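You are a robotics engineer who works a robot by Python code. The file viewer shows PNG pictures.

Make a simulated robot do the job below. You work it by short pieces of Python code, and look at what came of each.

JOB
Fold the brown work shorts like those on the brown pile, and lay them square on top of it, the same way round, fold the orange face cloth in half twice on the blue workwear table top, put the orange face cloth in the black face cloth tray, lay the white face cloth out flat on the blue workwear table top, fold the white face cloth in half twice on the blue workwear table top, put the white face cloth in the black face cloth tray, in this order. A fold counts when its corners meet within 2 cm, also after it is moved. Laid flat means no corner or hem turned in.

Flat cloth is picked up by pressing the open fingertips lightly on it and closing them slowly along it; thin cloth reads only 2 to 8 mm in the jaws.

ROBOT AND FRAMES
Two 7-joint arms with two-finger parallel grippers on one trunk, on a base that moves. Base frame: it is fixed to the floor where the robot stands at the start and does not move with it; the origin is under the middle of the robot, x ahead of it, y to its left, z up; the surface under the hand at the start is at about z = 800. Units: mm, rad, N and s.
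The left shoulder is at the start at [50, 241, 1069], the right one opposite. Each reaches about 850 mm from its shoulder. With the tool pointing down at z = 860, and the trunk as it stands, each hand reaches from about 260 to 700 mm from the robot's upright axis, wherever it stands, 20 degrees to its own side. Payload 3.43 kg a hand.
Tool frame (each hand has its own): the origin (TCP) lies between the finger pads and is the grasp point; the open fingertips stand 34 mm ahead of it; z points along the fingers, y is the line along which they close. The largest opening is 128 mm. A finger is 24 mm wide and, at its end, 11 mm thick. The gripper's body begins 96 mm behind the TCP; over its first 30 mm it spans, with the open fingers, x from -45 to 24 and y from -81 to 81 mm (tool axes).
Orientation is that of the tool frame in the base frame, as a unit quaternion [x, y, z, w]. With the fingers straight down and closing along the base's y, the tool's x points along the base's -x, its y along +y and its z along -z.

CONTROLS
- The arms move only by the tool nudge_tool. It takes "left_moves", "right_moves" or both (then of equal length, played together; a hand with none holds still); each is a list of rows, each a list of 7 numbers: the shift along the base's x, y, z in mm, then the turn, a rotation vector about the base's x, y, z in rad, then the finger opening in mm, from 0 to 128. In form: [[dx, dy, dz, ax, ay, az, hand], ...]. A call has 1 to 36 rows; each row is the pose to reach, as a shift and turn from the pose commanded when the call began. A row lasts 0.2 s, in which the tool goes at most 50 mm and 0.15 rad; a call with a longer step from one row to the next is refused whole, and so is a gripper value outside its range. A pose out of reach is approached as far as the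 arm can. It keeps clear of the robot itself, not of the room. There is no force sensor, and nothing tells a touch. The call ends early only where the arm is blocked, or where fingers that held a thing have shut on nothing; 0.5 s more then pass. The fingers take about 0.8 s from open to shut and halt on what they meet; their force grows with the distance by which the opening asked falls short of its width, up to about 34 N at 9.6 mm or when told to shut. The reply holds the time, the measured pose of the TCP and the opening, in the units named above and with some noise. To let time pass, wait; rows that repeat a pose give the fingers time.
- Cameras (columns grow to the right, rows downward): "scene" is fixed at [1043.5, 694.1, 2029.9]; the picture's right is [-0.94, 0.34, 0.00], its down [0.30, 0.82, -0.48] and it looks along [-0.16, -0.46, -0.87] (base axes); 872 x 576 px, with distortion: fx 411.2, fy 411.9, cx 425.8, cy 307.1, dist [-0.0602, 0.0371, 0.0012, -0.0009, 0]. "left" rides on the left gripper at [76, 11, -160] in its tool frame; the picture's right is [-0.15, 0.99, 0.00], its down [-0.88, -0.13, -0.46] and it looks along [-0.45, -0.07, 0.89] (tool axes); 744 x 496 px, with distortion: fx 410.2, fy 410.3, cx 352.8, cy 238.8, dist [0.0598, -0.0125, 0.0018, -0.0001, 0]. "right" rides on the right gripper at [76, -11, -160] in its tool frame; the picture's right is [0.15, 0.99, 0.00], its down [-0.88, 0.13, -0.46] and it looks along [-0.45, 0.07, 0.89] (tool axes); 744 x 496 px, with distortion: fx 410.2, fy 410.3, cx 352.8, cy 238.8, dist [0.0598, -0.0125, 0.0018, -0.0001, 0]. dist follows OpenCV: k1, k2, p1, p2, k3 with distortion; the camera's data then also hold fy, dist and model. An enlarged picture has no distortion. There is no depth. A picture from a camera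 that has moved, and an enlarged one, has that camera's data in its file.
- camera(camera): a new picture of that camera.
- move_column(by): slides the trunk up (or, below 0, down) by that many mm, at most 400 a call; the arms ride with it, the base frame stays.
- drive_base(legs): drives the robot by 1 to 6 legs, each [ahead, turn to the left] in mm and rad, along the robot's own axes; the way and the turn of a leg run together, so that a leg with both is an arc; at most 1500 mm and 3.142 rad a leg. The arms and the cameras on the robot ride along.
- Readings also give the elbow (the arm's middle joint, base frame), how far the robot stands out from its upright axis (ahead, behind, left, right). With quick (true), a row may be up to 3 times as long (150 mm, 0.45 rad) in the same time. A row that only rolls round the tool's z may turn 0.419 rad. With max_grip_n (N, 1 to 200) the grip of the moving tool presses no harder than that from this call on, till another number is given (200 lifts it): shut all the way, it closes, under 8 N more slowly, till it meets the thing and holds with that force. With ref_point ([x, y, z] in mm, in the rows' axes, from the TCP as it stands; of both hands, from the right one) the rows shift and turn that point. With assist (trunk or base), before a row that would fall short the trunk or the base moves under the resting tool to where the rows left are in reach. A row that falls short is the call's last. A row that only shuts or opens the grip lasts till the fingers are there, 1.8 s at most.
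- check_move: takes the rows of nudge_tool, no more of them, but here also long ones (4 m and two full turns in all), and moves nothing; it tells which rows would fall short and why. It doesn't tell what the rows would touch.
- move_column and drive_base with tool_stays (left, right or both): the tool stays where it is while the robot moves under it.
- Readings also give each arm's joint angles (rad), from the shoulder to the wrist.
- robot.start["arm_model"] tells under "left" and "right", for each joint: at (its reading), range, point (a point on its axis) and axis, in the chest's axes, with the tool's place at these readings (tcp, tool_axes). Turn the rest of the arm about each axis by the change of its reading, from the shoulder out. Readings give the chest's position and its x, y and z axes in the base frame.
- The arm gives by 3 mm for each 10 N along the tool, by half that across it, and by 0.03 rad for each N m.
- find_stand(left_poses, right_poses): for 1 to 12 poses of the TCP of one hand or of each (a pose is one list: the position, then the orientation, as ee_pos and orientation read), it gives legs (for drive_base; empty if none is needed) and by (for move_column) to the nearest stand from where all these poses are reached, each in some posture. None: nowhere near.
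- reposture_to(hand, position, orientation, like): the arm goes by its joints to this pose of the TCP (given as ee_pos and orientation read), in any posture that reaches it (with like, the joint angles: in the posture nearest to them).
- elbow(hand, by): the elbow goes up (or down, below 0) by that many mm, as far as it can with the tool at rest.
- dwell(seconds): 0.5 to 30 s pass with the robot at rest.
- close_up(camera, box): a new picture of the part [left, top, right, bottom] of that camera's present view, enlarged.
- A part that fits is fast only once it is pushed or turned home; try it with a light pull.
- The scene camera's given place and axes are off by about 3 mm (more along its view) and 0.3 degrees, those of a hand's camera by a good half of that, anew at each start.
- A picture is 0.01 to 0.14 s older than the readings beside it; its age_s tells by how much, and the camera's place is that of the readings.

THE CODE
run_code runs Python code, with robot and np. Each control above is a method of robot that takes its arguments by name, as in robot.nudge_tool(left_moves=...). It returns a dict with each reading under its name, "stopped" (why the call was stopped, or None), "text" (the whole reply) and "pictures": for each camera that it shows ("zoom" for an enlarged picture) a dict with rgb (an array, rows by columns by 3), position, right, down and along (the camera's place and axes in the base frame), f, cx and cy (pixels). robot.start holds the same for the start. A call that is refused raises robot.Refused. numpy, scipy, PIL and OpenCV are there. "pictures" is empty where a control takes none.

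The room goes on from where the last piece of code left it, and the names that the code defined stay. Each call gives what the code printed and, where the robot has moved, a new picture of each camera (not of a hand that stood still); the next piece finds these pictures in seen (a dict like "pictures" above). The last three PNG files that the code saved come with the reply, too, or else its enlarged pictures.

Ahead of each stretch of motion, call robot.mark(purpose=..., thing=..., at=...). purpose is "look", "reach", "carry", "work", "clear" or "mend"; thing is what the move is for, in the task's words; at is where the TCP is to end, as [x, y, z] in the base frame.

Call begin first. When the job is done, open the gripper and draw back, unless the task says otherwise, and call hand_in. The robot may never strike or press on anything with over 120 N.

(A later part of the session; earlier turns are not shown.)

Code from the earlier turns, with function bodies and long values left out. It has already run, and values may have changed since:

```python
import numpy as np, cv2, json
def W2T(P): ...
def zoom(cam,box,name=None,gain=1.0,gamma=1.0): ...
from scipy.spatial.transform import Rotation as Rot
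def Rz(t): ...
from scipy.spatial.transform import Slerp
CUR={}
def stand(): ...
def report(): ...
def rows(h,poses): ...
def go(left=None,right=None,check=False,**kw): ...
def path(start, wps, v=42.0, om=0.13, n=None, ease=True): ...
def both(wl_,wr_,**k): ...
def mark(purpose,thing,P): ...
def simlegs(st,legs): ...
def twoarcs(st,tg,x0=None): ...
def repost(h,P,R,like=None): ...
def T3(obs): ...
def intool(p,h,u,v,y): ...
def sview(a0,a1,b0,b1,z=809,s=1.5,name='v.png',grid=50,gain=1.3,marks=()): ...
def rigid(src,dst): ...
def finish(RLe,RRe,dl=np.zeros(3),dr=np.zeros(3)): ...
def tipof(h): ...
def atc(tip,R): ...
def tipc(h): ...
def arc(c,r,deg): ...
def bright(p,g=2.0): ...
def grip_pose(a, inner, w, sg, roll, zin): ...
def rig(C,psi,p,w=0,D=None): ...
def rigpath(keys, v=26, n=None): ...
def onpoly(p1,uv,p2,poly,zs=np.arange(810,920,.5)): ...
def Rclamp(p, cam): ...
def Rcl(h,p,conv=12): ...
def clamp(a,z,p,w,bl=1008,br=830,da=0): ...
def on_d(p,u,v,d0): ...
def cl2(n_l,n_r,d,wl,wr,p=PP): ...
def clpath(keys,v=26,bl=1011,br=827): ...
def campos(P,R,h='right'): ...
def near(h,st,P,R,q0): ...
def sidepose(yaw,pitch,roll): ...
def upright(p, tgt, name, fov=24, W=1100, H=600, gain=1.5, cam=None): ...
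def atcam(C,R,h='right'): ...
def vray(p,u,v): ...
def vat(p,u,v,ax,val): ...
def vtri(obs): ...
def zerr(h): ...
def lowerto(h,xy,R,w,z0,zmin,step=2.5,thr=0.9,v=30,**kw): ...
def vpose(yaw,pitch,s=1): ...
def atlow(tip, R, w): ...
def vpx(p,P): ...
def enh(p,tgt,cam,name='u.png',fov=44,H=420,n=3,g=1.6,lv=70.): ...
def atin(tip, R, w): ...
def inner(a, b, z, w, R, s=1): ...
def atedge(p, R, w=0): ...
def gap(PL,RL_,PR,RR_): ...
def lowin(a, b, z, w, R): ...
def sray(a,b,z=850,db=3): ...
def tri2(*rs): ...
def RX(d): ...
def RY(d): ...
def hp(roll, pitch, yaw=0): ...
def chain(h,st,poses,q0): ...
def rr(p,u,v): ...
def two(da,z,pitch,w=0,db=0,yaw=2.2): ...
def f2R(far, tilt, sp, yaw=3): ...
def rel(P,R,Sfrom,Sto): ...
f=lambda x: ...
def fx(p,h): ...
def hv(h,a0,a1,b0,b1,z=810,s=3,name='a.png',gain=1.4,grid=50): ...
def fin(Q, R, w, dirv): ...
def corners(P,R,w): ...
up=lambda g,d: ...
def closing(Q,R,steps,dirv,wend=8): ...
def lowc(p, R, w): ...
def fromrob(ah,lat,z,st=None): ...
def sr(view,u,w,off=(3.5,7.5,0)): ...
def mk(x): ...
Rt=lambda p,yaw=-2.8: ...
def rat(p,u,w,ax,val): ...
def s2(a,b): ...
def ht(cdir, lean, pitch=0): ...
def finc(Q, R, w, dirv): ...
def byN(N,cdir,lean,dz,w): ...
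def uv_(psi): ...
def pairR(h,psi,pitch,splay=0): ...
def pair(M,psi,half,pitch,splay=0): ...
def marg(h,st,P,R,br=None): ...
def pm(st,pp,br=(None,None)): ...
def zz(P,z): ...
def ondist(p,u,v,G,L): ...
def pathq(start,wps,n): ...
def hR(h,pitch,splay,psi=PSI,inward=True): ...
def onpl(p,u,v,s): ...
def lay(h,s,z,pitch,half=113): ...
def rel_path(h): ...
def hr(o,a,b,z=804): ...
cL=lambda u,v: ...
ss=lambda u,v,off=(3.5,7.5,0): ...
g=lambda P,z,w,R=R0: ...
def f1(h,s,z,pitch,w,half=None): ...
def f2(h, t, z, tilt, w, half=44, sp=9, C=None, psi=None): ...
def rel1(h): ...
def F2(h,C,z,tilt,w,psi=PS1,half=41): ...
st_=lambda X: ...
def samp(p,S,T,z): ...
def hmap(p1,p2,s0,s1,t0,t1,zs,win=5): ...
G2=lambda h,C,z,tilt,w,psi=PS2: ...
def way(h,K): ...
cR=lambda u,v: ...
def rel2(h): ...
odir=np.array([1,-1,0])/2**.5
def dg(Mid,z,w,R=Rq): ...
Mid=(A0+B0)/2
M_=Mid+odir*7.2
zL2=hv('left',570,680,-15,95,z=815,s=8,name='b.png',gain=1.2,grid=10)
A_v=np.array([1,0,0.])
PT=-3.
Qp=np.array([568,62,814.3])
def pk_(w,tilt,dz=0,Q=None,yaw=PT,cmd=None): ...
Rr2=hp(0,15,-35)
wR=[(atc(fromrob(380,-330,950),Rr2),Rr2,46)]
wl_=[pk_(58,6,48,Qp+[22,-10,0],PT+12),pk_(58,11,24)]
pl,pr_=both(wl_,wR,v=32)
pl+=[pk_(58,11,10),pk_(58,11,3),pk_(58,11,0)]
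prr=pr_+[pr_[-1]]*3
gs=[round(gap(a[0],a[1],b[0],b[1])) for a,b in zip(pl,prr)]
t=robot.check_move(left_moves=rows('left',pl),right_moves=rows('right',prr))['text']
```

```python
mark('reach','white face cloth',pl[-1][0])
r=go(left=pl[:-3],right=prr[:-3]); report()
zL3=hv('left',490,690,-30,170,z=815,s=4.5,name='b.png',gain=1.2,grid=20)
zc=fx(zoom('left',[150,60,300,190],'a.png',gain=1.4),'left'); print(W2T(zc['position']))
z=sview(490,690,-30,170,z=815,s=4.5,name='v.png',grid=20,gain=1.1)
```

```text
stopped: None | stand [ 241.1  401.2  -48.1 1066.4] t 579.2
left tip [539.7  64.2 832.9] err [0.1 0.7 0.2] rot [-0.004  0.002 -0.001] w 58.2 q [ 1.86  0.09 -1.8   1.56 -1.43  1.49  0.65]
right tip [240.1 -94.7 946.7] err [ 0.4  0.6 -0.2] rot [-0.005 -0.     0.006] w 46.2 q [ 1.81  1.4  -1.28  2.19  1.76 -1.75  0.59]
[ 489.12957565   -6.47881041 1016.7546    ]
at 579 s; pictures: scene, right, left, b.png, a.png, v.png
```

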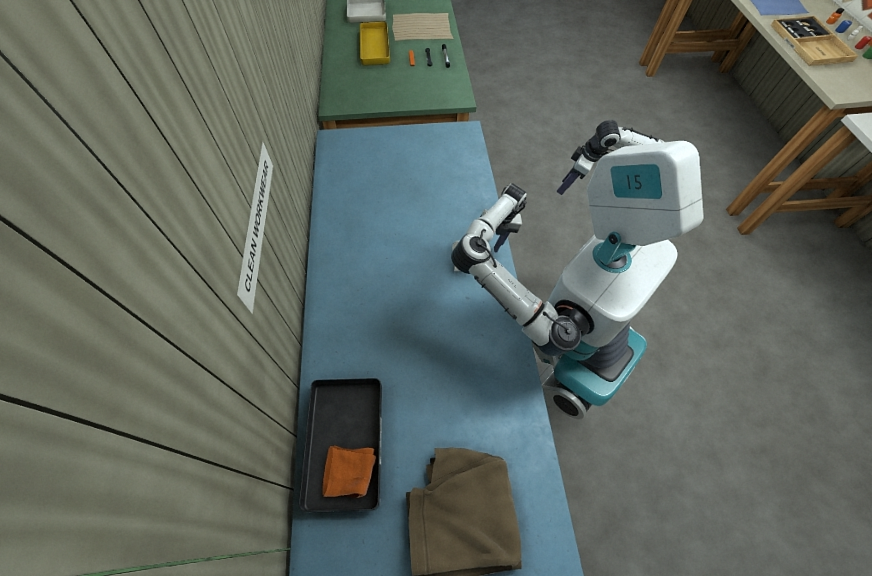

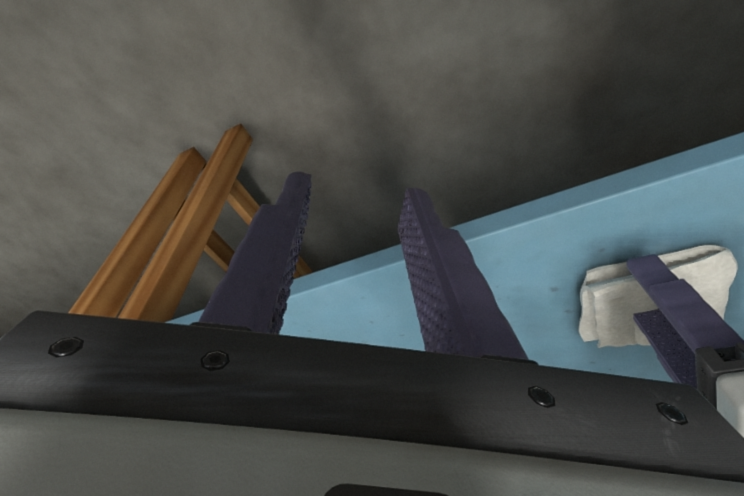

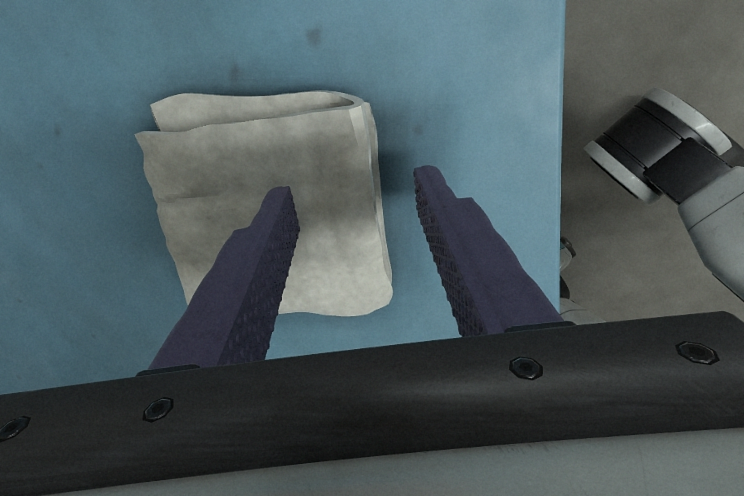

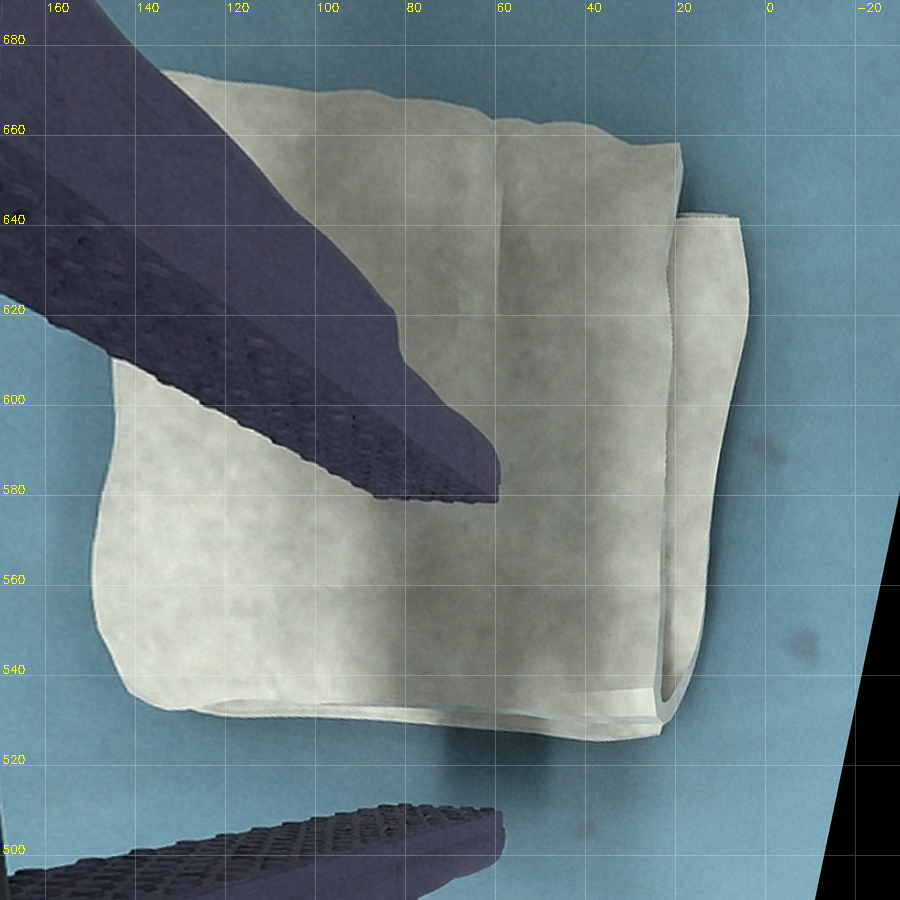

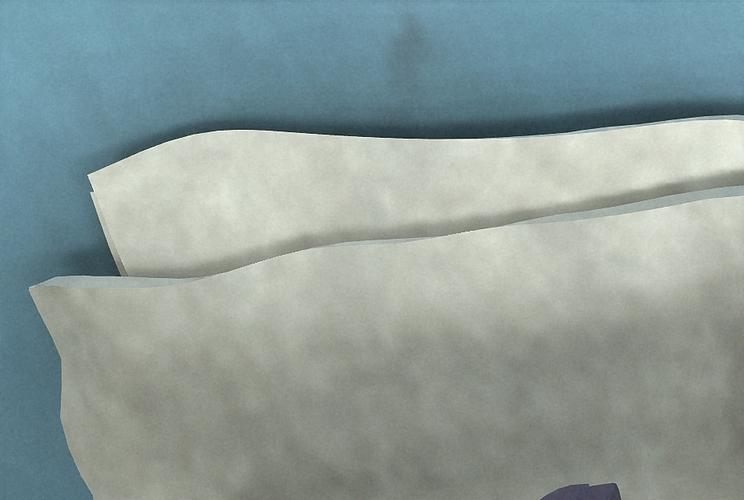

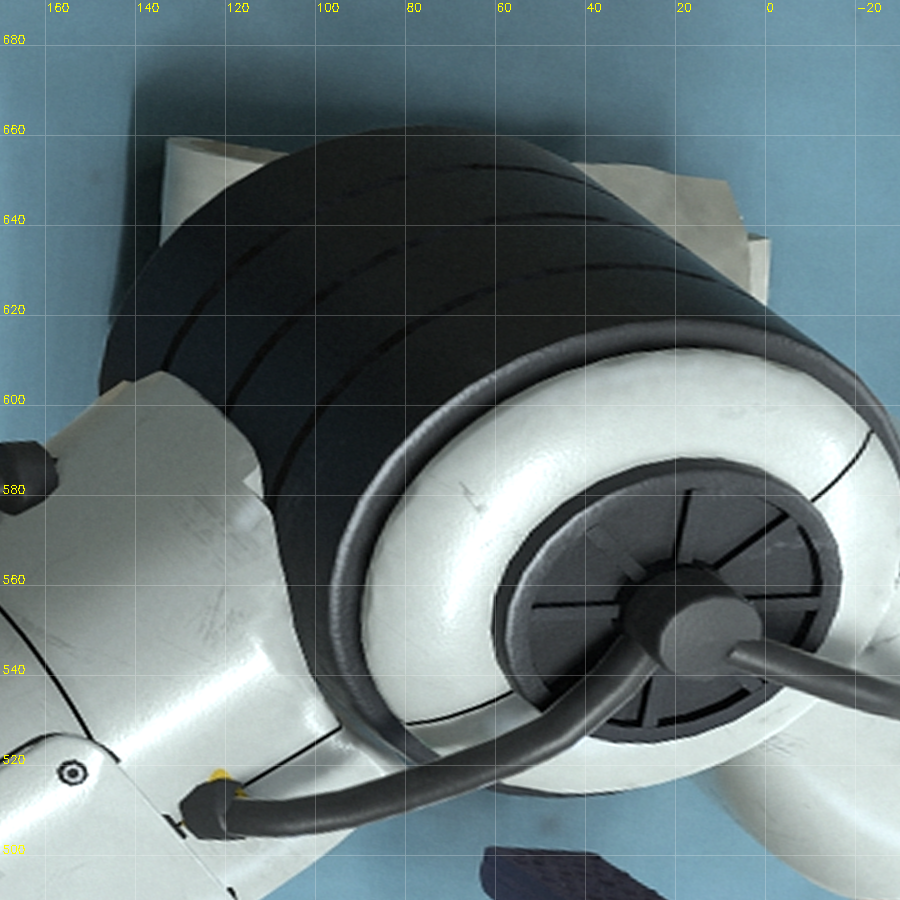

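```python
o2=W2T(zL2['position']); c2=lambda u,v:(680-v/8,95-u/8)
pts={}
for nm,a_,b_ in (('L1',(29,287),(611,219)),('L2',(87,175),(724,320)),('L3',(90,191),(711,277))):
    X,e=tri2(rr(zc,*a_),hr(o2,*c2(*b_),815)); pts[nm]=X; print(nm,X,e)
o,d=hr(o2,*c2(643,243),815); pts['L4']=(o+d*(805.5-o[2])/d[2]).round(1); print('L4',pts['L4'])
PP=np.array(list(pts.values())); print(np.linalg.norm(PP[:,None,:2]-PP[None,:,:2],axis=2).round(1)); print(np.linalg.norm(PP[:,None]-PP[None],axis=2).round(1))
```

```text
L1 [653.7  17.8 819.6] [0.7, 0.7]
L2 [640.4   5.1 816.1] [0.9, 0.9]
L3 [644.6   7.7 811.5] [0.6, 0.6]
L4 [647.4  17.6 805.5]
[[ 0.  18.4 13.6  6.3]
 [18.4  0.   4.9 14.3]
 [13.6  4.9  0.  10.3]
 [ 6.3 14.3 10.3  0. ]]
[[ 0.  18.7 15.8 15.4]
 [18.7  0.   6.7 17.8]
 [15.8  6.7  0.  11.9]
 [15.4 17.8 11.9  0. ]]
at 579 s; pictures: none, as the robot has not moved
```

```python
def pq(a_,b_,z_,w=58,tilt=11): return pk_(w,tilt,0,np.array([a_,b_,z_]))
pl=[pq(562,56,828),pq(560,54,820),pq(557,52.5,819.5),pq(554,51,819.5),pq(551.5,49.5,819.5),pq(551,49,826),pq(558,56,838)]
mark('mend','white face cloth',pl[4][0])
r=go(left=pl); report()
zL4=hv('left',490,690,-30,170,z=815,s=4.5,name='b.png',gain=1.2,grid=20)
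zc2=fx(zoom('left',[110,60,260,190],'a.png',gain=1.4),'left'); print(W2T(zc2['position']))
```

```text
stopped: None | stand [ 241.1  401.2  -48.1 1066.4] t 581.1
left tip [529.6  57.9 832.6] err [0.  0.5 0.2] rot [-0.003  0.007 -0.   ] w 58.2 q [ 1.85  0.05 -1.8   1.54 -1.43  1.49  0.65]
right tip [240.1 -94.8 946.8] err [ 0.4  0.5 -0.1] rot [-0.002  0.001  0.006] w 46.2 q [ 1.81  1.39 -1.28  2.18  1.76 -1.75  0.59]
[ 479.46544795  -12.58141181 1016.5513    ]
at 581 s; pictures: scene, left, b.png, a.png
```

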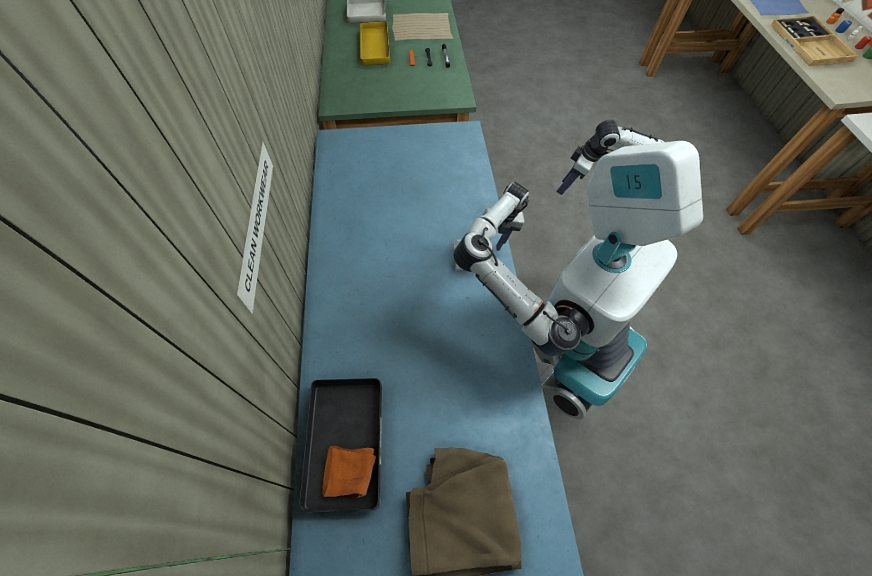

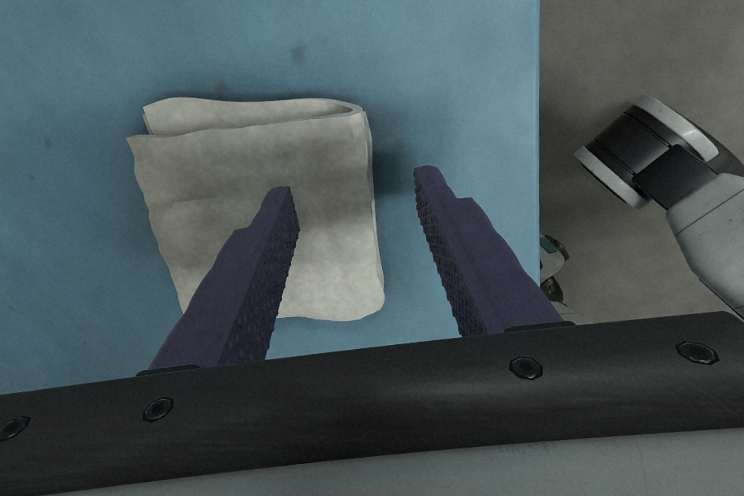

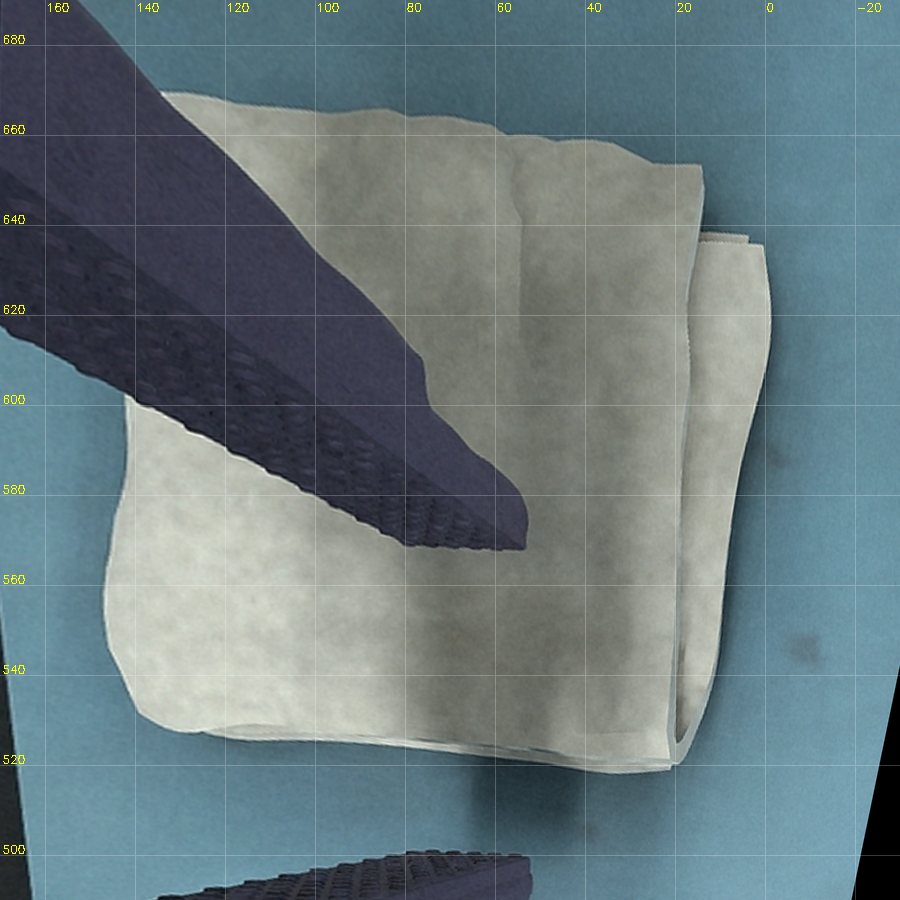

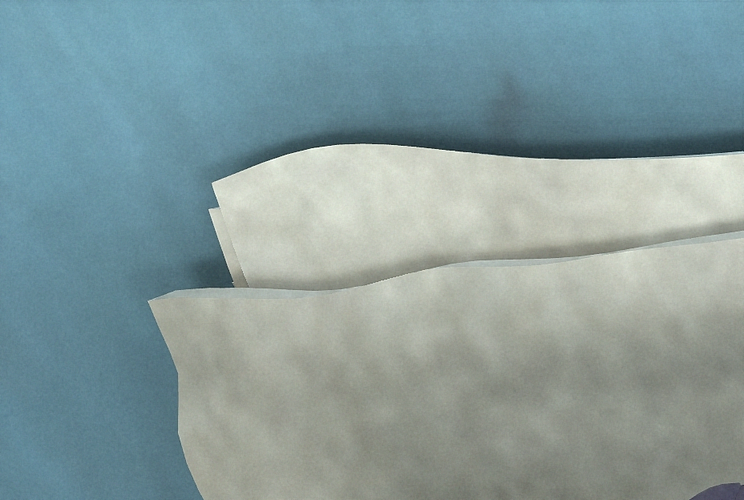

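```python
Rq=pairR('left',-135,0,4)
def dg(Mid,z,w,R=Rq): return (np.r_[Mid[:2],z]+12*R[:,0]-34*R[:,2],R,w)
A0=np.array([602,7.5,0]);B0=np.array([644,49.5,0]); Mid=(A0+B0)/2; W0=59.4
Rm=Slerp([0,1],Rot.from_matrix([CUR['left'][1],Rq]))(.55).as_matrix()
pl=path(CUR['left'],[(atc((585,40,853),Rm),Rm,59),dg(Mid,836,W0)],v=32)+[dg(Mid,820,W0),dg(Mid,810,W0),dg(Mid,806,W0)]
t=robot.check_move(left_moves=rows('left',pl))['text'];print(len(pl),t[:300],[round(float(corners(*p)[:,2].min()),1) for p in pl])
if 'every row' in t:
    mark('mend','white face cloth',pl[-1][0])
    r=go(left=pl); report()
    zL=hv('left',565,675,-25,85,z=810,s=8,name='b.png',gain=1.2,grid=10)
```

```text
11 every row is in reach [832.8, 840.3, 846.0, 849.1, 849.3, 846.1, 840.6, 834.3, 818.3, 808.3, 804.3]
stopped: None | stand [ 241.1  401.2  -48.1 1066.5] t 583.5
left tip [639.9  12.1 805.7] err [-0.1  0.5  1.4] rot [ 0.001 -0.001  0.002] w 58.2 q [ 1.71  0.1  -1.8   1.01 -1.28  1.5   0.93]
right tip [240.  -94.7 947.1] err [0.2 0.7 0.2] rot [-0.002  0.001  0.006] w 46.2 q [ 1.81  1.39 -1.28  2.18  1.76 -1.75  0.59]
at 584 s; pictures: scene, left, b.png
```

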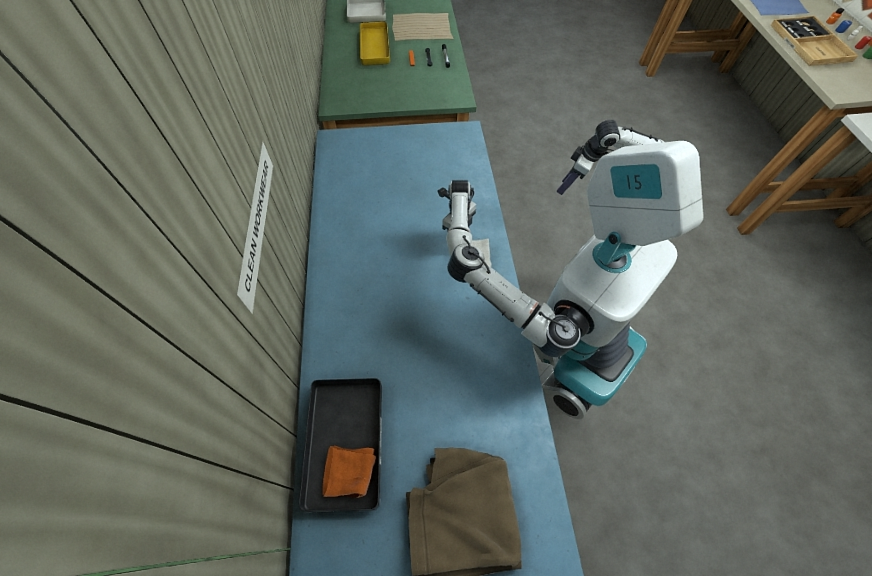

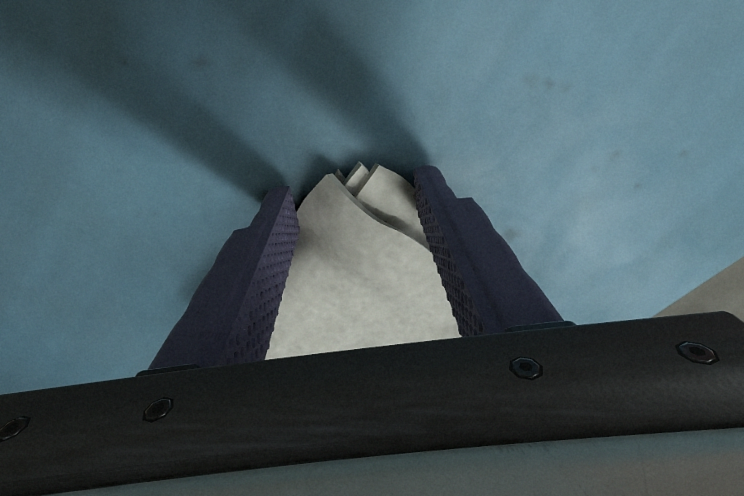

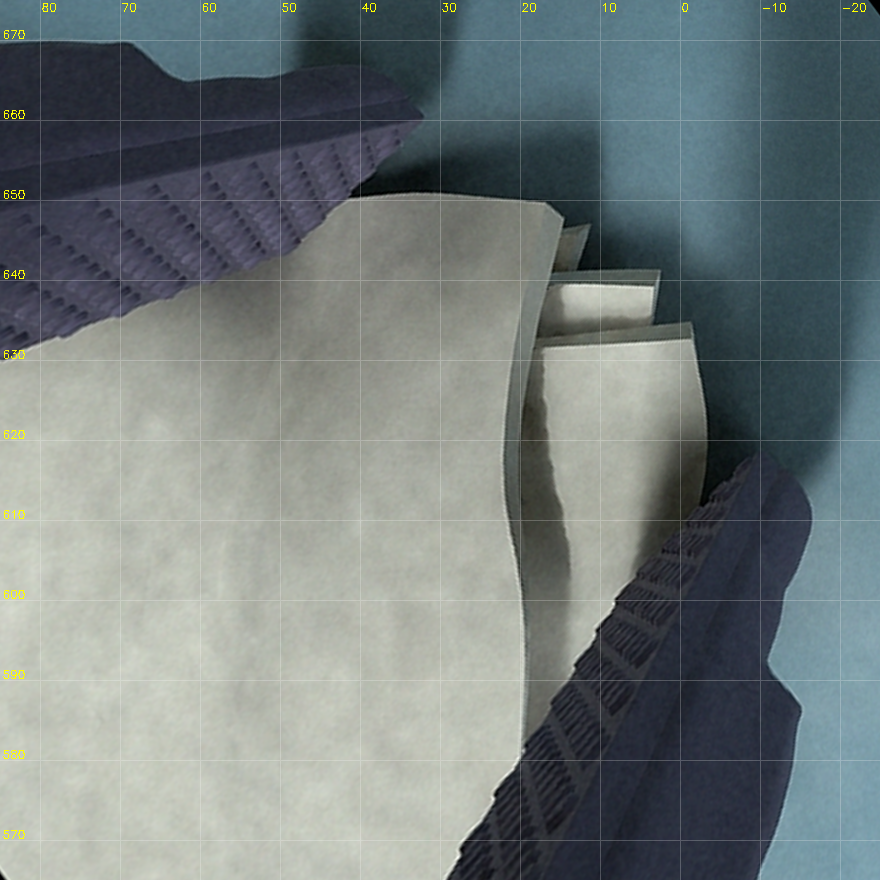

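```python
pl=[dg(Mid+odir*d,806,w,pairR('left',-135+y,0,4)) for d,w,y in ((1.8,54,1),(3.6,50,2),(5.4,46,3),(7.2,42,4),(9,38,5))]
Re=pairR('left',-130,0,4); M_=Mid+odir*9
pl+=[dg(M_,806.5,38,Re),dg(M_,811,38,Re),dg(M_,822,42,Re),dg(M_,842,50,Re),dg(M_-odir*4,856,58,Re)]
r=go(left=pl); report()
zL2=hv('left',565,675,-25,85,z=815,s=8,name='b.png',gain=1.2,grid=10)
zr=fx(zoom('right',[560,230,700,370],'a.png',gain=1.2),'right')
print(W2T(zL2['position']))
```

```text
stopped: None | stand [ 241.1  401.2  -48.1 1066.4] t 585.9
left tip [644.6  10.1 854.2] err [-0.3  0.5 -0.1] rot [-0.001 -0.002 -0.001] w 57.8 q [ 1.78  0.09 -1.77  0.96 -1.24  1.58  0.98]
right tip [240.1 -94.8 946.9] err [ 0.4  0.5 -0. ] rot [-0.002  0.001  0.006] w 46.2 q [ 1.81  1.39 -1.28  2.18  1.76 -1.75  0.59]
[ 694.08060532  -46.12173036 1038.6832    ]
at 586 s; pictures: scene, left, b.png, a.png
```

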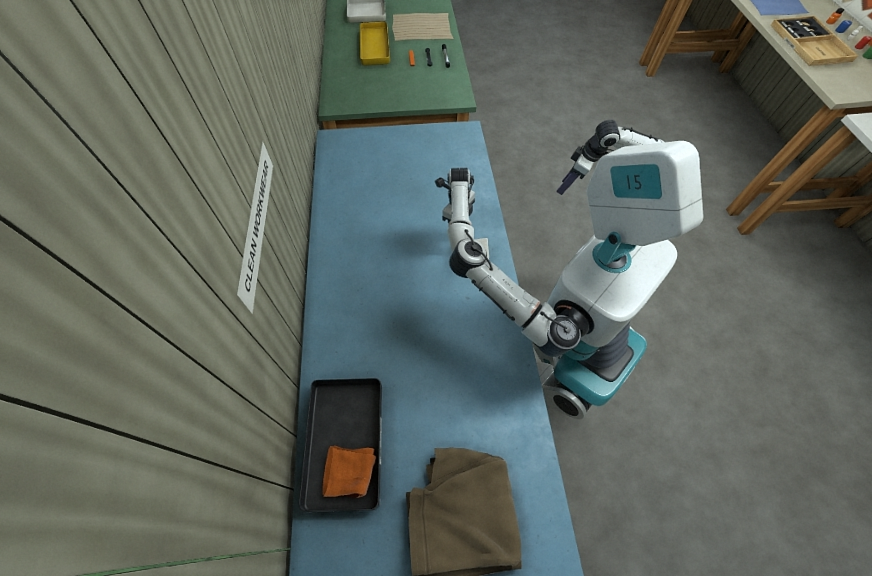

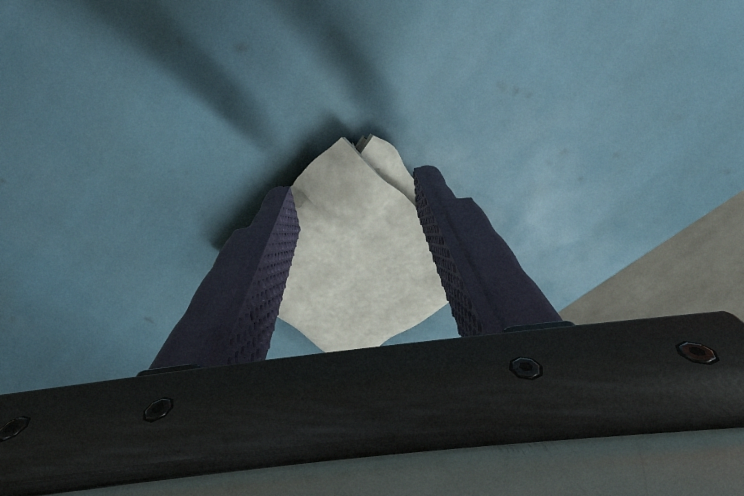

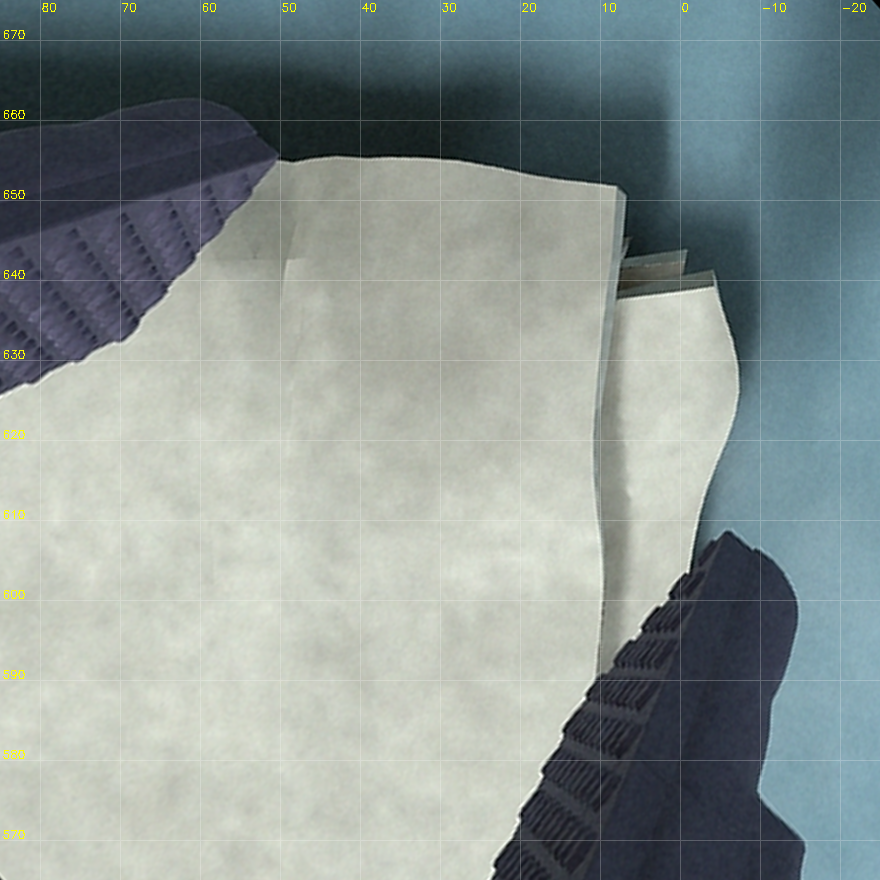

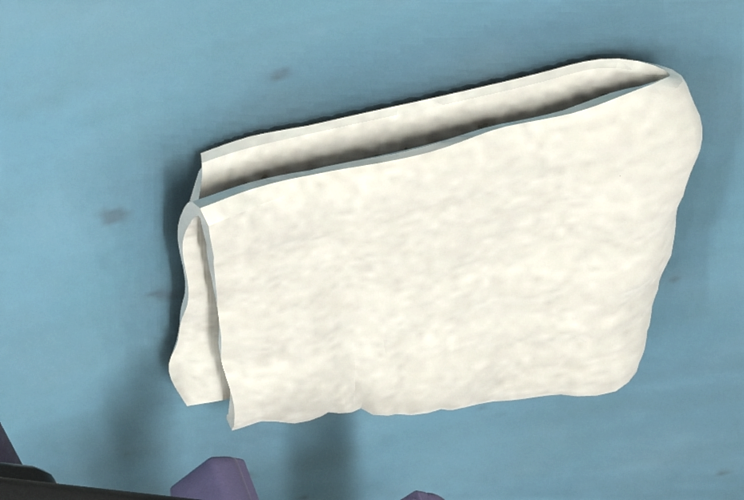

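```python
def FN(F,N,dz=0):
    F=np.array(F,float);N=np.array(N,float); d=F-N; L=np.linalg.norm(d); w=L-11
    R=hp(90,np.degrees(np.arcsin(d[2]/L)),np.degrees(np.arctan2(d[1],d[0])))
    return (N+d/L*w/2-34*R[:,2]+[0,0,dz],R,w)
F=(632,-5.5,805.9); N0=np.array([568,10,816.0]); N1=np.array([557,8,816.0])
pl=path(CUR['left'],[FN(F,N0,30)],v=30)+[FN(F,N0,16),FN(F,N0,5),FN(F,N0,0)]
t=robot.check_move(left_moves=rows('left',pl))['text'];print(len(pl),t[:300],[round(float(corners(*p)[:,2].min()),1) for p in pl],pl[-1][2])
if 'every row' in t:
    mark('mend','white face cloth',pl[-1][0])
    r=go(left=pl); report()
    zL=hv('left',510,670,-30,80,z=812,s=6,name='b.png',gain=1.2,grid=10)
    zr=fx(zoom('right',[560,230,700,370],'a.png',gain=1.2),'right')
```

```text
13 every row is in reach [852.7, 850.8, 848.7, 846.5, 844.4, 842.3, 840.3, 838.6, 837.1, 835.9, 821.9, 810.9, 805.9] 55.62026718649513
stopped: None | stand [ 241.1  401.2  -48.1 1066.6] t 588.8
left tip [594.5   4.1 813.8] err [-0.2  0.5  2. ] rot [ 0.    -0.002 -0.002] w 54.6 q [ 1.65  0.05 -1.67  0.94 -1.3   1.55 -0.1 ]
right tip [240.  -94.6 947.1] err [0.2 0.8 0.2] rot [-0.002  0.001  0.006] w 46.2 q [ 1.81  1.39 -1.28  2.18  1.76 -1.75  0.59]
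at 589 s; pictures: scene, left, b.png, a.png
```

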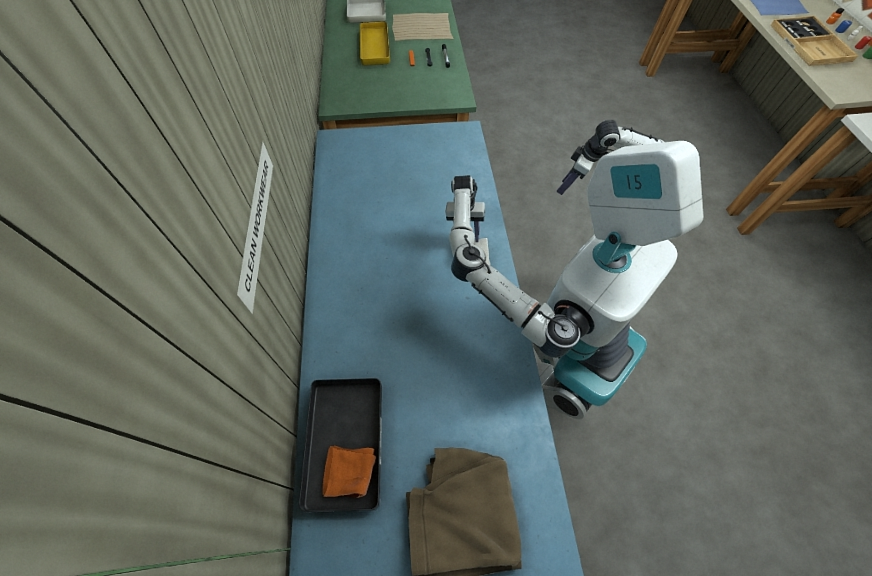

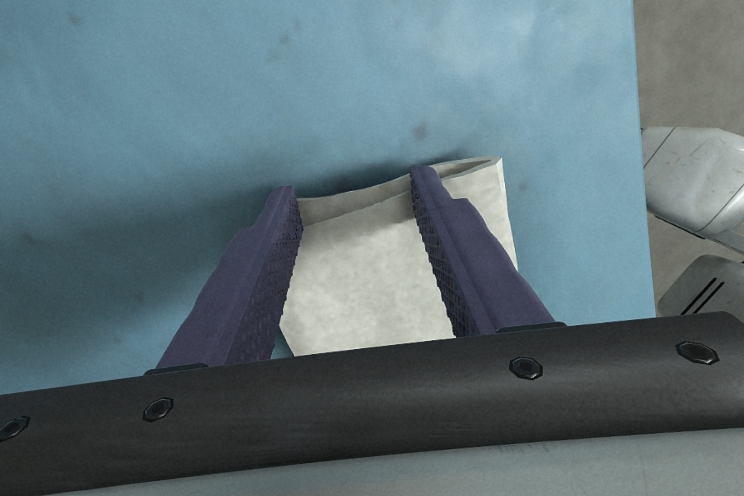

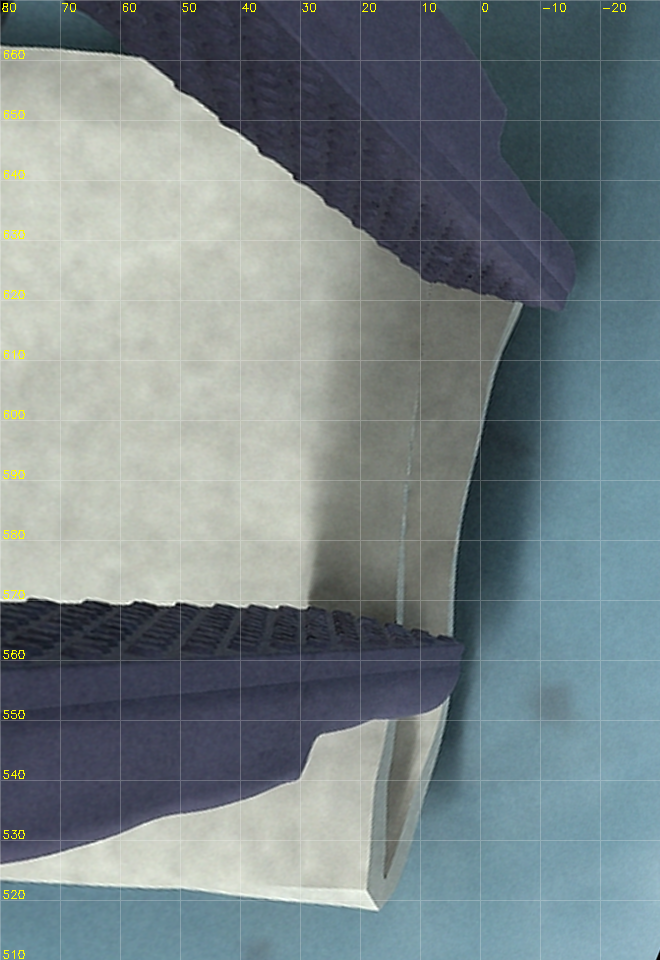

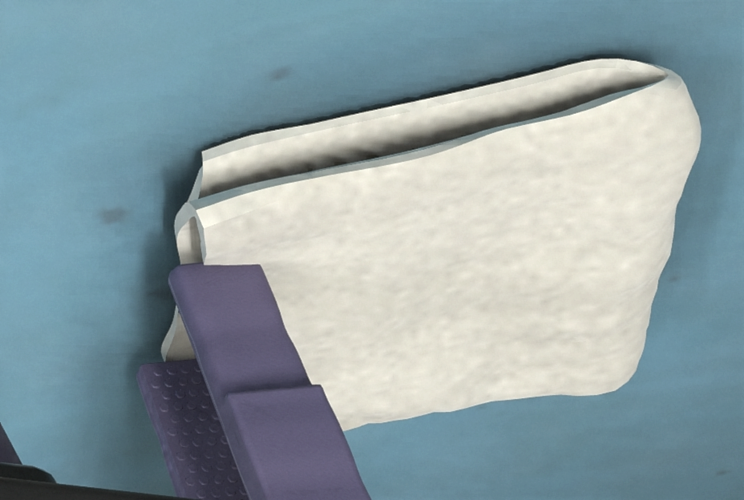

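```python
F2_=(632,-7,805.9); N0=np.array([568,10,815.0]); N1=np.array([556.5,8,815.0])
pl=[FN(F2_,N0+(N1-N0)*k) for k in (.3,.65,1.)]+[FN(F2_,N1,1),FN(F2_,N1,6),FN(F2_,N1,20),up(FN(F2_,N1,36),(-12,10,0))]
r=go(left=pl); report()
zL4=hv('left',490,690,-30,170,z=815,s=4.5,name='b.png',gain=1.2,grid=20)
zr2=fx(zoom('right',[560,230,700,370],'a.png',gain=1.2),'right'); print(W2T(zL4['position']))
```

```text
stopped: None | stand [ 241.1  401.2  -48.1 1066.1] t 590.8
left tip [577.3  11.7 847.6] err [0.4 0.1 0.5] rot [ 0.001  0.001 -0.001] w 66.6 q [ 1.74  0.08 -1.69  1.06 -1.26  1.56  0.04]
right tip [240.3 -94.9 946.9] err [ 0.5  0.5 -0. ] rot [-0.002  0.001  0.006] w 46.2 q [ 1.81  1.39 -1.28  2.18  1.77 -1.75  0.59]
[ 573.74767567  -62.9234904  1036.39895   ]
at 591 s; pictures: scene, left, b.png, a.png
```

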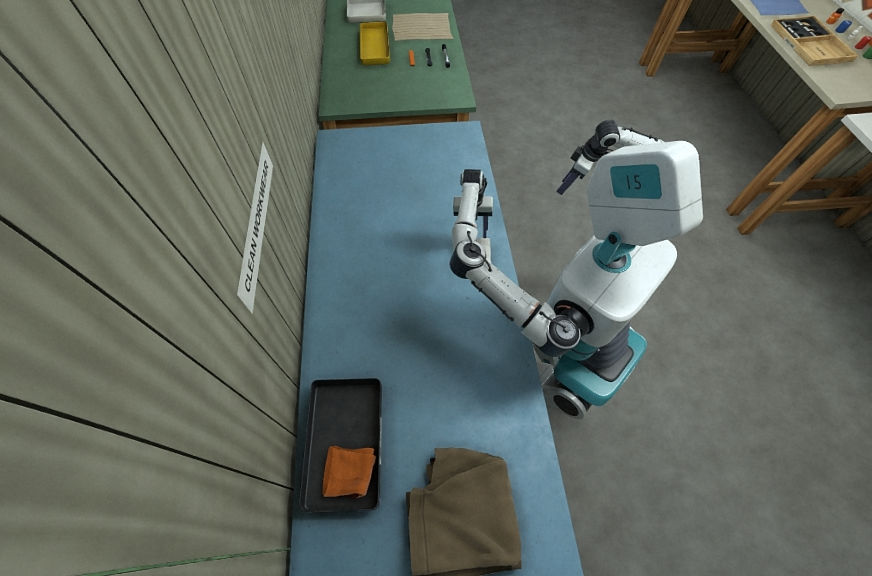

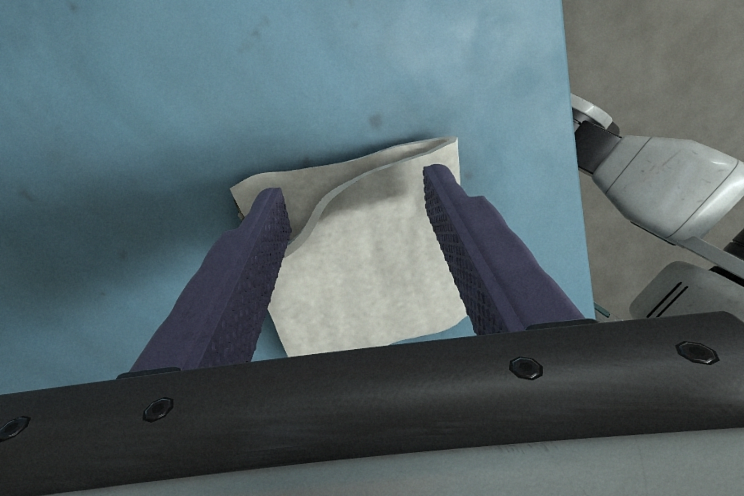

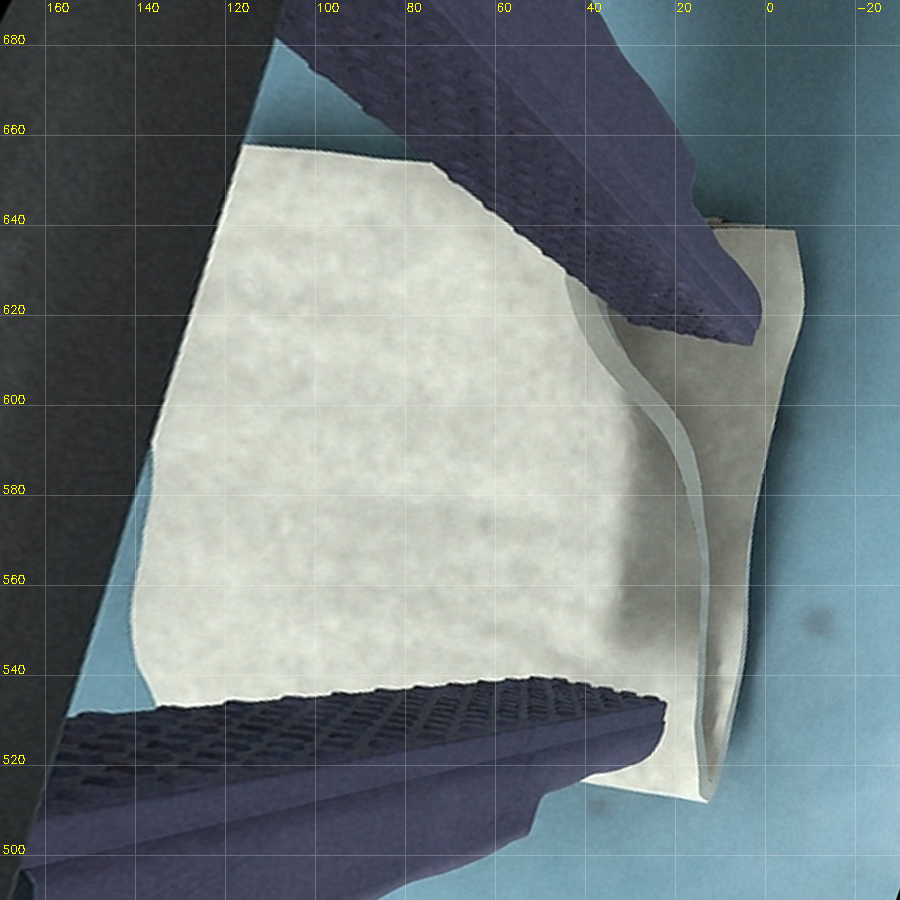

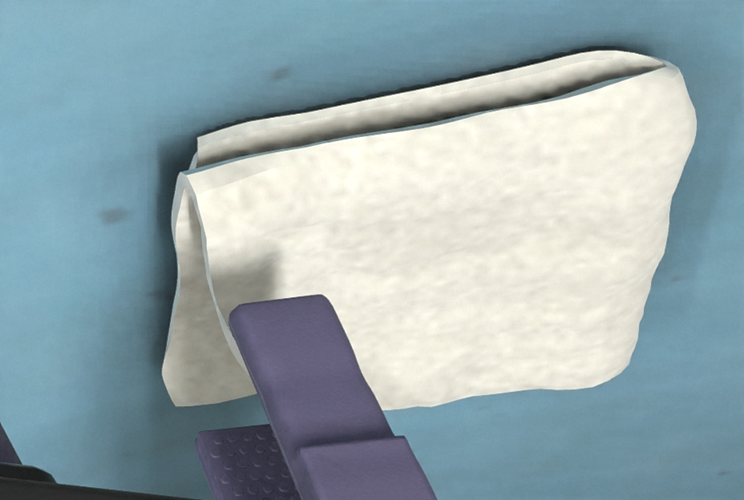

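```python
g=CUR['left']
pl=[up(g,(2,-7,-3)),up(g,(4,-16,-6)),up(g,(4,-27,-6))]
r=go(left=pl); report()
zL4=hv('left',490,690,-30,170,z=815,s=4.5,name='b.png',gain=1.2,grid=20)
zr2=fx(zoom('right',[560,230,700,370],'a.png',gain=1.2),'right'); print(W2T(zL4['position']))
```

```text
stopped: None | stand [ 241.1  401.2  -48.1 1066.1] t 591.7
left tip [580.8 -15.1 841.2] err [-0.1  0.3  0.1] rot [ 0.007  0.002 -0.003] w 66.6 q [ 1.71 -0.04 -1.69  0.84 -1.26  1.58 -0.06]
right tip [240.1 -95.  946.8] err [ 0.3  0.4 -0.1] rot [-0.002  0.001  0.006] w 46.2 q [ 1.81  1.39 -1.28  2.18  1.76 -1.75  0.59]
[ 577.47194439  -89.96561684 1030.0061    ]
at 592 s; pictures: scene, left, b.png, a.png
```

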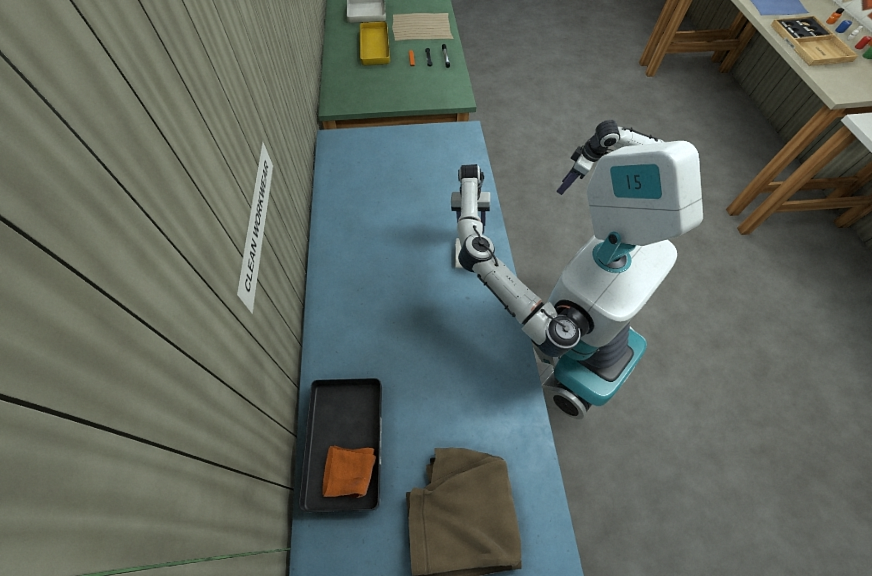

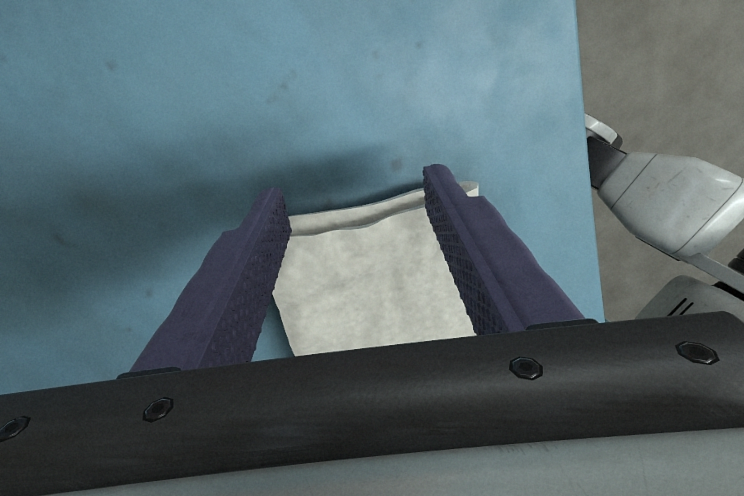

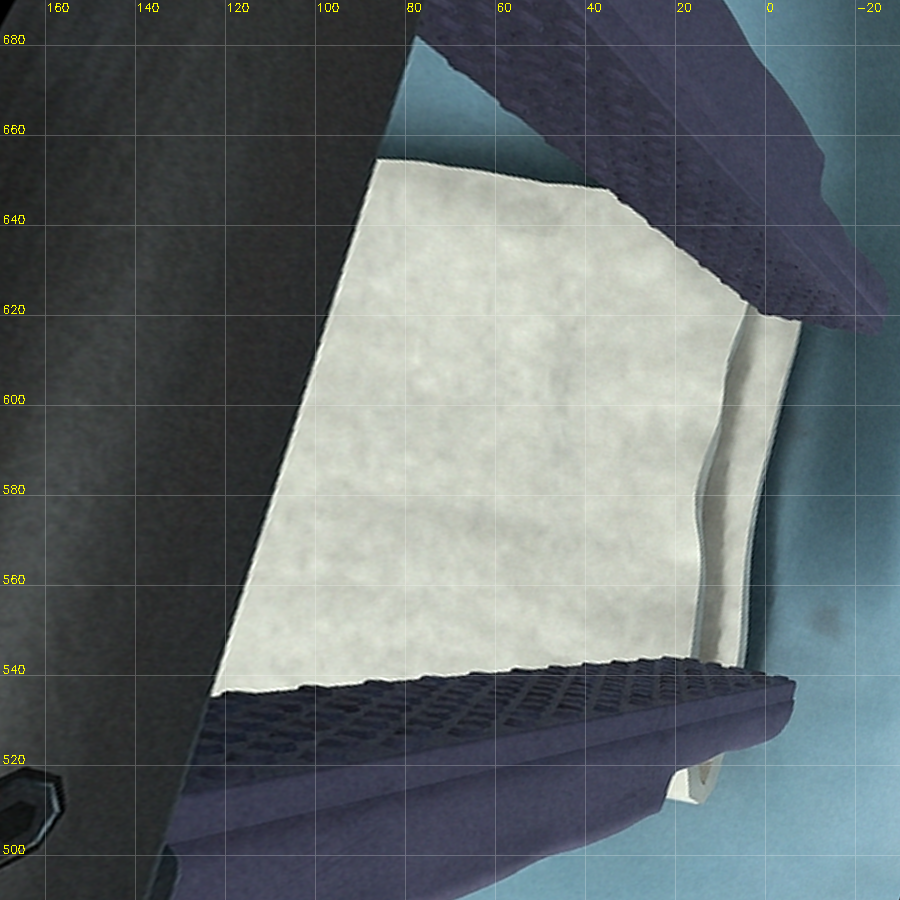

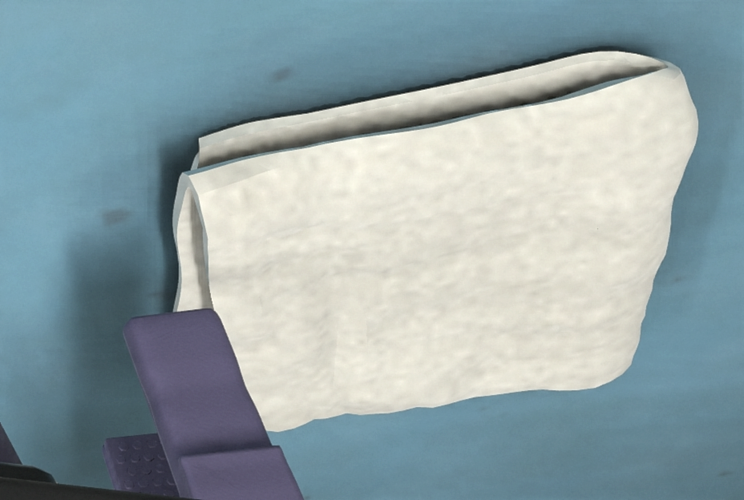

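```python
PT=-5.; Qp=np.array([560,55,814.3])
def pk_(w,tilt,dz=0,Q=None,yaw=None,cmd=None):
    R=hp(90,tilt,PT if yaw is None else yaw); P,_,_=fin((Qp if Q is None else Q)+np.array([0,0,dz]),R,w,A_v); return (P,R,w if cmd is None else cmd)
pl=path(CUR['left'],[pk_(62,0,42,Qp+[30,-42,0],-9),pk_(58,11,28)],v=30)
t=robot.check_move(left_moves=rows('left',pl))['text'];print(len(pl),t[:300],[round(float(corners(*p)[:,2].min()),1) for p in pl])
if 'every row' in t:
    mark('reach','white face cloth',pk_(58,11,0)[0])
    r=go(left=pl); report()
    zL4=hv('left',490,690,-30,170,z=815,s=4.5,name='b.png',gain=1.2,grid=20)
    zc2=fx(zoom('left',[110,60,230,170],'v.png',gain=1.4),'left')
    zr2=fx(zoom('right',[560,230,700,370],'a.png',gain=1.2),'right'); print(W2T(zL4['position']))
```

```text
4 every row is in reach [849.8, 855.3, 844.8, 829.1]
stopped: None | stand [ 241.1  401.2  -48.1 1066.1] t 592.9
left tip [532.7  58.2 836.9] err [1.  0.8 0.2] rot [-0.005  0.    -0.003] w 57.5 q [ 1.87  0.06 -1.8   1.55 -1.43  1.49  0.62]
right tip [240.1 -94.8 946.9] err [ 0.4  0.5 -0. ] rot [-0.002  0.001  0.006] w 46.2 q [ 1.81  1.39 -1.28  2.18  1.77 -1.75  0.59]
[ 479.2641906    -9.93632179 1020.7524    ]
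at 593 s; pictures: scene, left, b.png, v.png, a.png
```

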